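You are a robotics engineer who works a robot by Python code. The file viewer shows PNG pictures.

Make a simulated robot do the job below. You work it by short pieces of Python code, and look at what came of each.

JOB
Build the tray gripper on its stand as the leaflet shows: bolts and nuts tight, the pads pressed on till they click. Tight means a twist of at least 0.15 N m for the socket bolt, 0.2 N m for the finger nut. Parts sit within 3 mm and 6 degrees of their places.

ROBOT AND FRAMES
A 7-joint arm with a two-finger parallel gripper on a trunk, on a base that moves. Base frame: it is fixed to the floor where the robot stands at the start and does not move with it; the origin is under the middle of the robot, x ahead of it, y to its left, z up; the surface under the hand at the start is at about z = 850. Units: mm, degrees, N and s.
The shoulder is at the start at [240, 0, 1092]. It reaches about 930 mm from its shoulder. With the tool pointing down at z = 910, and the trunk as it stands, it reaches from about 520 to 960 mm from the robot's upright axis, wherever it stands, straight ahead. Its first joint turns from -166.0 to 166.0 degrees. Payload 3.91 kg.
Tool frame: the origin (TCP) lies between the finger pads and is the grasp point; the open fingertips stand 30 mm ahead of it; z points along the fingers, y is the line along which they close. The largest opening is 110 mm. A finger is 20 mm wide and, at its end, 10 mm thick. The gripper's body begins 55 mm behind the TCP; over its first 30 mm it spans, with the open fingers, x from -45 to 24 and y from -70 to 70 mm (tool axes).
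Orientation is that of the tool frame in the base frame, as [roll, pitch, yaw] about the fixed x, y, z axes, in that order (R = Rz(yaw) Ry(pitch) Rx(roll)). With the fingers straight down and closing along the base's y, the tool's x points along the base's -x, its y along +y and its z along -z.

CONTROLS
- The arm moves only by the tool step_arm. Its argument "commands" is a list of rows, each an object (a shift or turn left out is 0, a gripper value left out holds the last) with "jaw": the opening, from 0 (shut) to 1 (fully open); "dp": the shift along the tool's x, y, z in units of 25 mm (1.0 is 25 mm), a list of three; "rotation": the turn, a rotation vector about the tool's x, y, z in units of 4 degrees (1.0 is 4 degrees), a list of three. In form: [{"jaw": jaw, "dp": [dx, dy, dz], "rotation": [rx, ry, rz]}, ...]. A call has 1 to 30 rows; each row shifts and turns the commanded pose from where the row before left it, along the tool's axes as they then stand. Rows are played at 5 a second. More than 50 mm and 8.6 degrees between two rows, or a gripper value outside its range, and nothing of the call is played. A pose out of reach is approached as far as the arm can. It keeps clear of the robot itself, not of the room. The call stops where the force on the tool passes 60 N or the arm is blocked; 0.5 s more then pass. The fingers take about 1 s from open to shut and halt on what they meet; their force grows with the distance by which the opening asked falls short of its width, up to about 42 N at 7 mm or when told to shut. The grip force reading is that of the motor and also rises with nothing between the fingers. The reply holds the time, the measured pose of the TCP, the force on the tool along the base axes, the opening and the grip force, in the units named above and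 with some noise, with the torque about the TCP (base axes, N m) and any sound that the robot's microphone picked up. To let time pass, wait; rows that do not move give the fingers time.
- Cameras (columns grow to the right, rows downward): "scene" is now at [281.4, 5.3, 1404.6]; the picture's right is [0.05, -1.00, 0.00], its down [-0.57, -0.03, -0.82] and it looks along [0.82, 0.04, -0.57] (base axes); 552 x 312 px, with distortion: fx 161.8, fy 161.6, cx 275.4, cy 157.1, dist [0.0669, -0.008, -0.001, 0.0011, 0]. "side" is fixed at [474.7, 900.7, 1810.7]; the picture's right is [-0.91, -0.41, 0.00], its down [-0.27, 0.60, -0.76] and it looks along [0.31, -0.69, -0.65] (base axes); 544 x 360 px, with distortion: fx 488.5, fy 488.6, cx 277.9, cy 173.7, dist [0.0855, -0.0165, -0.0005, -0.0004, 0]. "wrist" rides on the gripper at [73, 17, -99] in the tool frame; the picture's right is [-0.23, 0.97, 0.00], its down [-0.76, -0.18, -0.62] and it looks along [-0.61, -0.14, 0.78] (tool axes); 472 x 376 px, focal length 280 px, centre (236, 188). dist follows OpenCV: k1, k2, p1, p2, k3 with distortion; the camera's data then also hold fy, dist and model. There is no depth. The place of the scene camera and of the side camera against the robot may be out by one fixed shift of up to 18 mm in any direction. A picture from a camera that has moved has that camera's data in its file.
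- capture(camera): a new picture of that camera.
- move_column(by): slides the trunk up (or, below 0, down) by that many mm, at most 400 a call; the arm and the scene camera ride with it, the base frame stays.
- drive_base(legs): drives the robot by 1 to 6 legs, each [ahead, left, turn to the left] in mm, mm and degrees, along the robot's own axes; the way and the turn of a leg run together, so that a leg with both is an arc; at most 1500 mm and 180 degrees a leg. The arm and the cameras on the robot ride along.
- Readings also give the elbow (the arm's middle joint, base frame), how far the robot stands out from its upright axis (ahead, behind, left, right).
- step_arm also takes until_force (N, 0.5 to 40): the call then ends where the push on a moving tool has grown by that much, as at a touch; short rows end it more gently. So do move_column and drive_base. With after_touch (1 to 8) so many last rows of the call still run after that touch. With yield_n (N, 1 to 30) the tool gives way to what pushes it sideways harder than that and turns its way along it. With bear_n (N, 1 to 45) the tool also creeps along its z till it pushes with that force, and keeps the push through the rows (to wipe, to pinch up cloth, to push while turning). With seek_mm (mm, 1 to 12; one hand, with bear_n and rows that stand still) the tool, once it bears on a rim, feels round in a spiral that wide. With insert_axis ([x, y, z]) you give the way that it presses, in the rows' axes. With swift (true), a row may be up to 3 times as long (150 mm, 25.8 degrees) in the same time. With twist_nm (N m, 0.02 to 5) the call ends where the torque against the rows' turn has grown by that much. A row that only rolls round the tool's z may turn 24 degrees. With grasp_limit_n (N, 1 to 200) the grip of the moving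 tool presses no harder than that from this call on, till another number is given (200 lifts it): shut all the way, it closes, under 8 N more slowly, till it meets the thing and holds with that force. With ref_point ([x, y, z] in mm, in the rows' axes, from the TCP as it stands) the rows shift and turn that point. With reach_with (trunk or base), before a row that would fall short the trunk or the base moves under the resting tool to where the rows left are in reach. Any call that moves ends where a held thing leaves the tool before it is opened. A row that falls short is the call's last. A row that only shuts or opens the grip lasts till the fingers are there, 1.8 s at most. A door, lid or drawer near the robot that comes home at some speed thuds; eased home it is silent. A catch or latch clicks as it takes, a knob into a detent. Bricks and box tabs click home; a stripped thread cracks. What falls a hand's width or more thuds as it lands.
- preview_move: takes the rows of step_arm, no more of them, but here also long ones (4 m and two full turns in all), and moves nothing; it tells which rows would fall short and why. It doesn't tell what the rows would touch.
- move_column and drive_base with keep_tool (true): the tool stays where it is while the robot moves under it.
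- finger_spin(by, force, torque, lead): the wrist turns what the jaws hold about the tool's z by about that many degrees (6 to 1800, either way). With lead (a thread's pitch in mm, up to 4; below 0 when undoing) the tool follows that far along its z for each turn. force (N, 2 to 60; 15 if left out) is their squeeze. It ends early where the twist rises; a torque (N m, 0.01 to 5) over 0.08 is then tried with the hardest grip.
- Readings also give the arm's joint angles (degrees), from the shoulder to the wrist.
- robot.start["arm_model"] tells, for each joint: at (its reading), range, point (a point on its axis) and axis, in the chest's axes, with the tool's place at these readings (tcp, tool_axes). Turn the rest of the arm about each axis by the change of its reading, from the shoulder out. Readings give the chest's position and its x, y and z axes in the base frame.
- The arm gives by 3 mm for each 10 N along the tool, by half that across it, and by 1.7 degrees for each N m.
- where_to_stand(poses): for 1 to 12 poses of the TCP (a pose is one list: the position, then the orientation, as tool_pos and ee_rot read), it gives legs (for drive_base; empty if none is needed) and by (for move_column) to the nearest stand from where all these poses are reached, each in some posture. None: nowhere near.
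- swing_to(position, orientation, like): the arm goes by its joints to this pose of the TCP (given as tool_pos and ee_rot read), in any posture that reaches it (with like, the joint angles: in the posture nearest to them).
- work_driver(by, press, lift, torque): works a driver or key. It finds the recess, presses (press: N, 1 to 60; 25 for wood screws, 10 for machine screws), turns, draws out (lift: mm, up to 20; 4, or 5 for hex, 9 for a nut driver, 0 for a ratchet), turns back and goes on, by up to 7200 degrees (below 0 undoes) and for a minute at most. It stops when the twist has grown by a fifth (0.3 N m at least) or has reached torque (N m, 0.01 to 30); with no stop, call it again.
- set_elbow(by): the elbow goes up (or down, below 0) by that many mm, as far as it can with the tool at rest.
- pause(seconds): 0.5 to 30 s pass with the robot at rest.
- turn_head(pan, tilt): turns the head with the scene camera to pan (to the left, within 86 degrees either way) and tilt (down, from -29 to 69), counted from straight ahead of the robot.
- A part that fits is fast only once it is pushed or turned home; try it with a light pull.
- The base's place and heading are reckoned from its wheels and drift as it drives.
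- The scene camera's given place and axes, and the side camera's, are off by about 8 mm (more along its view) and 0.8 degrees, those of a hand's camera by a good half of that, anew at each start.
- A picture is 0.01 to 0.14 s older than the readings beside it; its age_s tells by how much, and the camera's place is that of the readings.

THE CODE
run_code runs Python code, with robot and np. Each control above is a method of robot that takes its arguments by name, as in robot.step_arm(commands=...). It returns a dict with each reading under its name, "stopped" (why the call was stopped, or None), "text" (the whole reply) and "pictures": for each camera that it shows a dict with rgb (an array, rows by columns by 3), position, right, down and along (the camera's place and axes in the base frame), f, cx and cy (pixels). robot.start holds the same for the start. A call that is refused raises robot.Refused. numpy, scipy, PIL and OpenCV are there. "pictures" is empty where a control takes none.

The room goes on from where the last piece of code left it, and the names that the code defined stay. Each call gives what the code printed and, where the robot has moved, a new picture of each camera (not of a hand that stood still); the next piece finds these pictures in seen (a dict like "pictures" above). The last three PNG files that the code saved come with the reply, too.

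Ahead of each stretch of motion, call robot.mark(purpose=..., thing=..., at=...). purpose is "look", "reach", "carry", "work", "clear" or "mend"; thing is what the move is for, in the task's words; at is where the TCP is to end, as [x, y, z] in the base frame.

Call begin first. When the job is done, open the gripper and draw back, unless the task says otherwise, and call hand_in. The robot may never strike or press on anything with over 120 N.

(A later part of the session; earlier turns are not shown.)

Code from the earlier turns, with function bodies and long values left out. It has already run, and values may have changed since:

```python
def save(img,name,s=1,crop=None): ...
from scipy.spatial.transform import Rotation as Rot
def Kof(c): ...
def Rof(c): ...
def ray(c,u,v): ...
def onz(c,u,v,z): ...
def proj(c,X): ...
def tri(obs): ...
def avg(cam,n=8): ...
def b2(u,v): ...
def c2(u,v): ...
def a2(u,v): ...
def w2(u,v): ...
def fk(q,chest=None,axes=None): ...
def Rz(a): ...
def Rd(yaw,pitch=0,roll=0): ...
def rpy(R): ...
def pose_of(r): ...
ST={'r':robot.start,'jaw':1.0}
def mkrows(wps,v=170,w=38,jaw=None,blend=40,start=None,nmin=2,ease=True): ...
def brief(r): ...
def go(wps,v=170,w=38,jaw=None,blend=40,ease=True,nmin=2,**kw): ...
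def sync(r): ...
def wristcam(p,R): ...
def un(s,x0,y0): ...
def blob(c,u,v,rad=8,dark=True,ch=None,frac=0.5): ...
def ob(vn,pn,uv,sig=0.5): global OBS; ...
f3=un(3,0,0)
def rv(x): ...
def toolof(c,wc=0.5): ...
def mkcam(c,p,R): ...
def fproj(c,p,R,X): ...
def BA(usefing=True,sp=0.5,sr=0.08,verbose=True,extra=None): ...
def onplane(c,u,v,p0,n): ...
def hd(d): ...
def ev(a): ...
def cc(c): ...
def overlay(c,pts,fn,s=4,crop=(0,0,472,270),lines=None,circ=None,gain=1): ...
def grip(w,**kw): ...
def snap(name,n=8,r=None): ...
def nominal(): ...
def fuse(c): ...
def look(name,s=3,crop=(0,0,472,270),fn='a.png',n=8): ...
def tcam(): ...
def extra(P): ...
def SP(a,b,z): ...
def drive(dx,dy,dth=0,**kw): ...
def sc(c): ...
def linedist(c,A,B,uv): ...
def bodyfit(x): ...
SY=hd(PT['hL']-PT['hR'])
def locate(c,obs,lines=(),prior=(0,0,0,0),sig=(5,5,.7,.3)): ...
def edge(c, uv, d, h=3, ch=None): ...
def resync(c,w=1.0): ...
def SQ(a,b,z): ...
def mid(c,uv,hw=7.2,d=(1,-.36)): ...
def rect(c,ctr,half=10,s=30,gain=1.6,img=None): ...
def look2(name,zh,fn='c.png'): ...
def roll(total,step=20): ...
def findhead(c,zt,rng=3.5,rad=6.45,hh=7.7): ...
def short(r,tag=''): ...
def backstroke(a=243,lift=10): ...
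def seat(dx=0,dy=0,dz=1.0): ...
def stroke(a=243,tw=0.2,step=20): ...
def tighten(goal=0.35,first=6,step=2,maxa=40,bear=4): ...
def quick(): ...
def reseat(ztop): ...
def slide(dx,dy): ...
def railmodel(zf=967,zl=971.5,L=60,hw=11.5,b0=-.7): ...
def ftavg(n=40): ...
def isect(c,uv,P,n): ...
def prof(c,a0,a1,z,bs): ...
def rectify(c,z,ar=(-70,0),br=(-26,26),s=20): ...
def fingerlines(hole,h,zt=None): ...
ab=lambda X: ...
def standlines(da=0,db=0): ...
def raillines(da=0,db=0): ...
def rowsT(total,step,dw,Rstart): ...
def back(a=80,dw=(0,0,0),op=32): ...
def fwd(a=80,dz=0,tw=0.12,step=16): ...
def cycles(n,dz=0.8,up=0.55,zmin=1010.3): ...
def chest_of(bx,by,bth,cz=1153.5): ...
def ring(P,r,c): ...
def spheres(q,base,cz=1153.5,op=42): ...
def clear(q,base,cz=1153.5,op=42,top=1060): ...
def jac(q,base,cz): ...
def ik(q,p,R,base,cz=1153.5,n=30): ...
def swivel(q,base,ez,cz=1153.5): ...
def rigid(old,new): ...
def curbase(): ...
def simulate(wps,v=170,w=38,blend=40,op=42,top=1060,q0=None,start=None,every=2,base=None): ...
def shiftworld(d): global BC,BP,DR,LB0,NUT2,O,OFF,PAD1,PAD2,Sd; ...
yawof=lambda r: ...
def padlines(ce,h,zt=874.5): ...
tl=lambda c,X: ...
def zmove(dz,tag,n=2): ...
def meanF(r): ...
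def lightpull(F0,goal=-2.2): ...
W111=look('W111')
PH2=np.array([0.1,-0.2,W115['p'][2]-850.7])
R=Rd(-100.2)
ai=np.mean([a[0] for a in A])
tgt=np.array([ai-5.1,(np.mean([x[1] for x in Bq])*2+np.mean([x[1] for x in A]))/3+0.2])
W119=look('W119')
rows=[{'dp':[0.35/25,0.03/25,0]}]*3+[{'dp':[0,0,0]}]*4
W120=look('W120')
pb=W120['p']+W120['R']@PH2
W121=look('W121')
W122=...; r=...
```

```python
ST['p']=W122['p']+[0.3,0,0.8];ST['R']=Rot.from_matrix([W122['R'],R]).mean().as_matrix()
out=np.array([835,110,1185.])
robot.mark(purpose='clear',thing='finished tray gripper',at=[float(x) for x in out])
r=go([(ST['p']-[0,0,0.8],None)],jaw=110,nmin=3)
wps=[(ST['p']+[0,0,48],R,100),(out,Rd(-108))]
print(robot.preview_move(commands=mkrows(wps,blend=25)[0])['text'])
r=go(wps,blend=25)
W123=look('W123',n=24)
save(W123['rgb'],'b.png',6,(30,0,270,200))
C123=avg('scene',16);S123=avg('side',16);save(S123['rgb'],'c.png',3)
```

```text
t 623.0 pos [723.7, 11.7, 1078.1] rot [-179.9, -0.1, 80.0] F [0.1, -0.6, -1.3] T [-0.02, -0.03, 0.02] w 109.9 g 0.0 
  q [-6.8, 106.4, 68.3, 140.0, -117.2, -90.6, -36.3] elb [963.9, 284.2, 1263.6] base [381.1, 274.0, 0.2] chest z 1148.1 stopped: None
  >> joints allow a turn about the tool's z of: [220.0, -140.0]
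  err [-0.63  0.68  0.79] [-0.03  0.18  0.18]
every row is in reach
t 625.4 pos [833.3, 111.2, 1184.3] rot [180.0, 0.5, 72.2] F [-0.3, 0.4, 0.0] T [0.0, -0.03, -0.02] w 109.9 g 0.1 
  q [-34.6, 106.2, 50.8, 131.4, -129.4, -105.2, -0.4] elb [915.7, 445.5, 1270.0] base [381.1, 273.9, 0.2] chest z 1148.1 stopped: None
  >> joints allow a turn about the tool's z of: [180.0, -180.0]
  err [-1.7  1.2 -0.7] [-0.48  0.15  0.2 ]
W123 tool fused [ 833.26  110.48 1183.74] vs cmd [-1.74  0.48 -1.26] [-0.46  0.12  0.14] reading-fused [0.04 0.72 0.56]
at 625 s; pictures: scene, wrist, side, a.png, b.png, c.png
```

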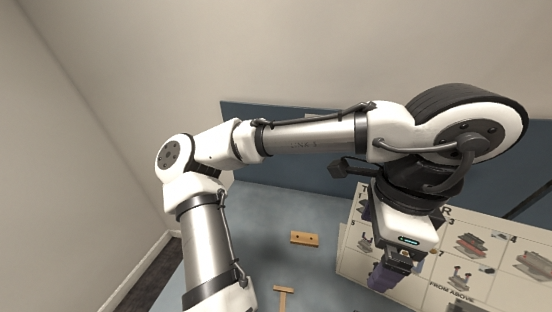

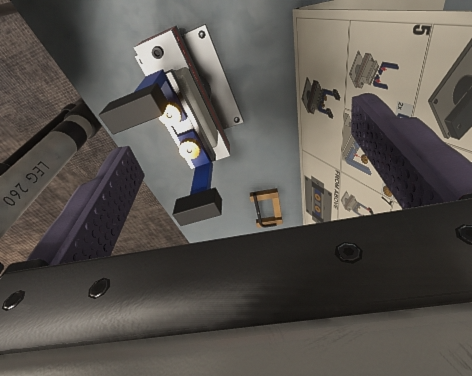

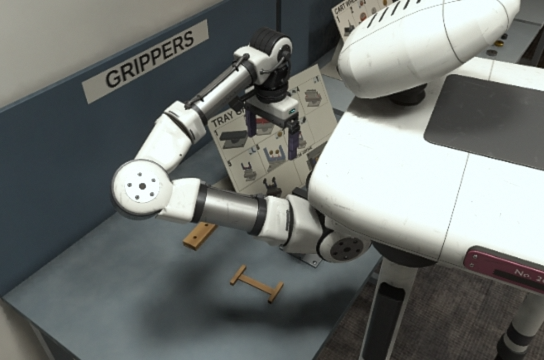

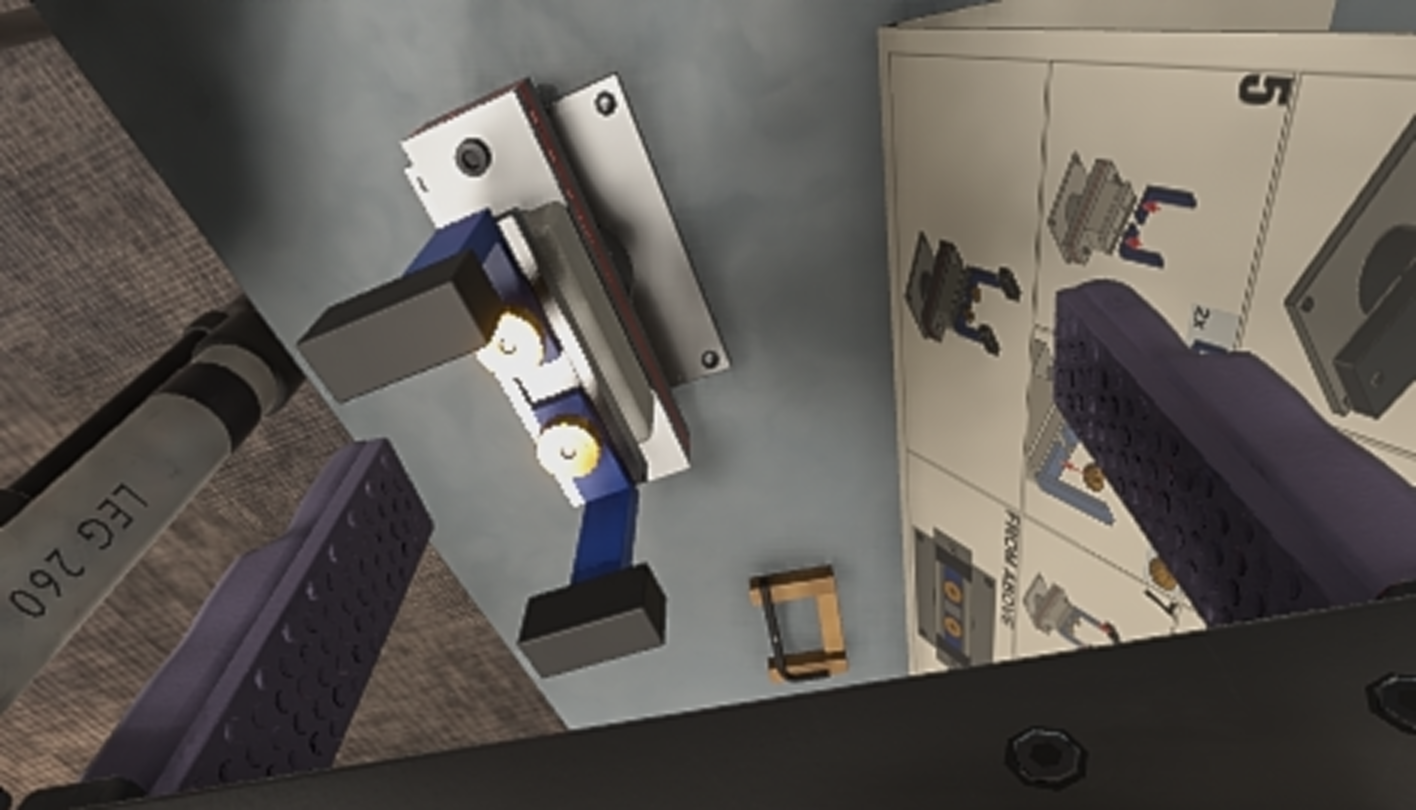

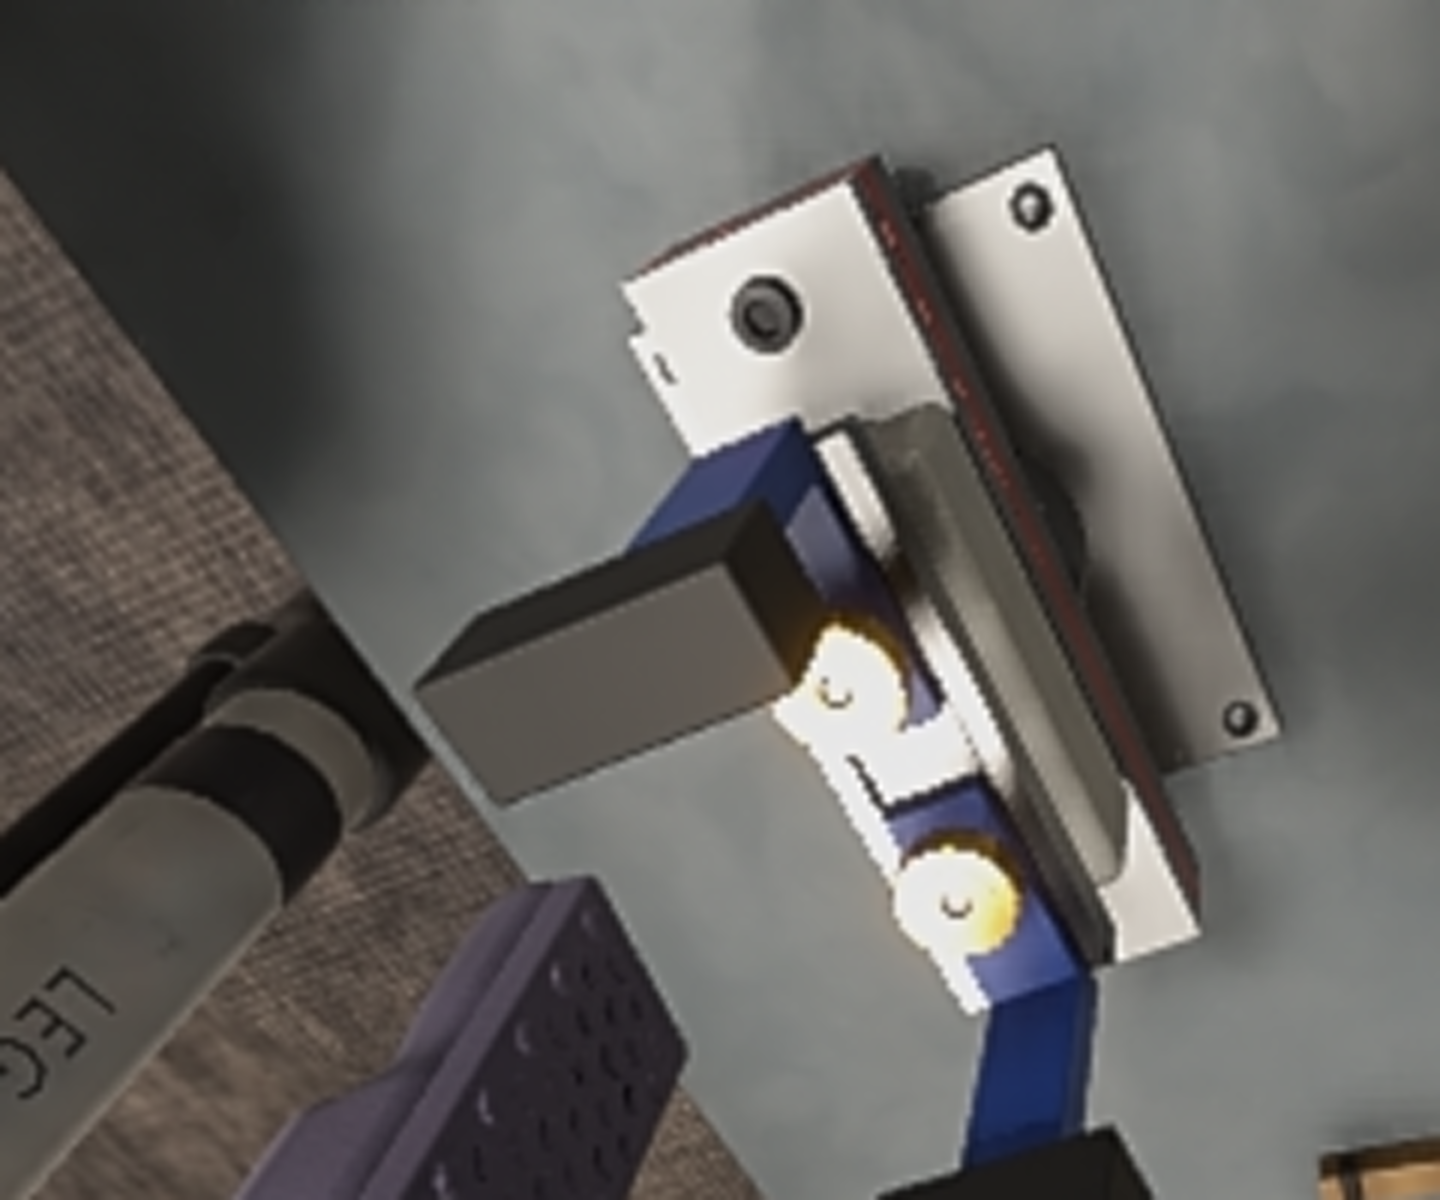

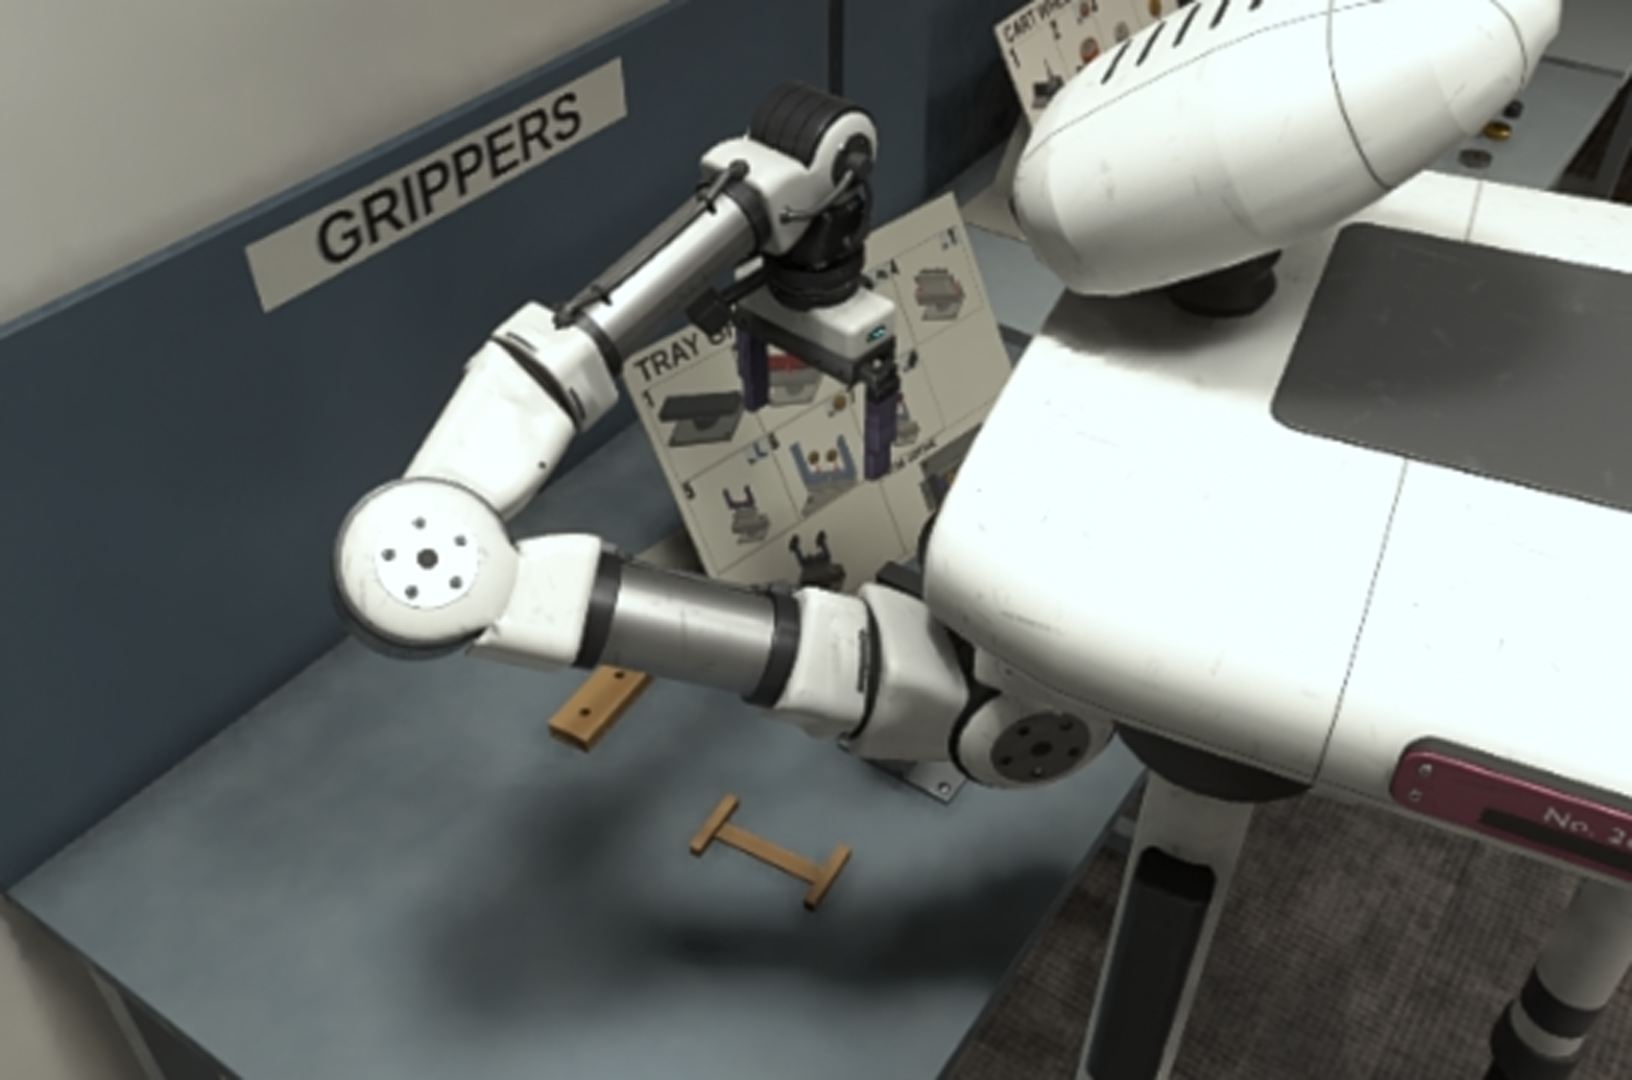

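```python
sA=ab(onz(W123,*f3(605,103),857));sB=ab(onz(W123,*f3(709,359),857));mid_=(sA[0]+sB[0])/2
print('stand screws',sA,sB,'centre a',mid_)
print('left bolt',ab(onz(W123,*f3(471,158),926)))
print('nuts',ab(onz(W123,*f3(507,346),991.5)),ab(onz(W123,*f3(568,452),991.5)))
for nm,cs in (('left',[(297,343),(452,280),(488,344),(339,403)]),('right',[(517,643),(659,609),(667,643),(536,678)])):
    P=np.array([ab(onz(W123,*f3(*uv),1064.4)) for uv in cs]);d=(P[1]-P[0]+P[2]-P[3])/2
    print(nm,'pad centre',P.mean(0),'length',np.linalg.norm(d),'skew',np.degrees(np.arctan2(d[0],-d[1])))
print('leaflet corner shift',onz(W123,*f3(891,53),860.6)-onz(W111,*f3(667,353),860.6))
```

```text
stand screws [ 65.22 -46.85 857.  ] [-66.86 -46.29 857.  ] centre a -0.8183154169592868
left bolt [ 75.66  -1.25 926.  ]
nuts [ 23.99  -1.57 991.5 ] [-24.34  -1.84 991.5 ]
left pad centre [  60.09   -1.82 1064.4 ] length 48.8143659877545 skew 0.1481138534088925
right pad centre [ -62.61   -2.97 1064.4 ] length 53.16203280731929 skew -2.163972563509048
leaflet corner shift [-0.16  0.14  0.  ]
at 625 s; pictures: none, as the robot has not moved
```

Request:
hand_in()

```text
Handed in.
```

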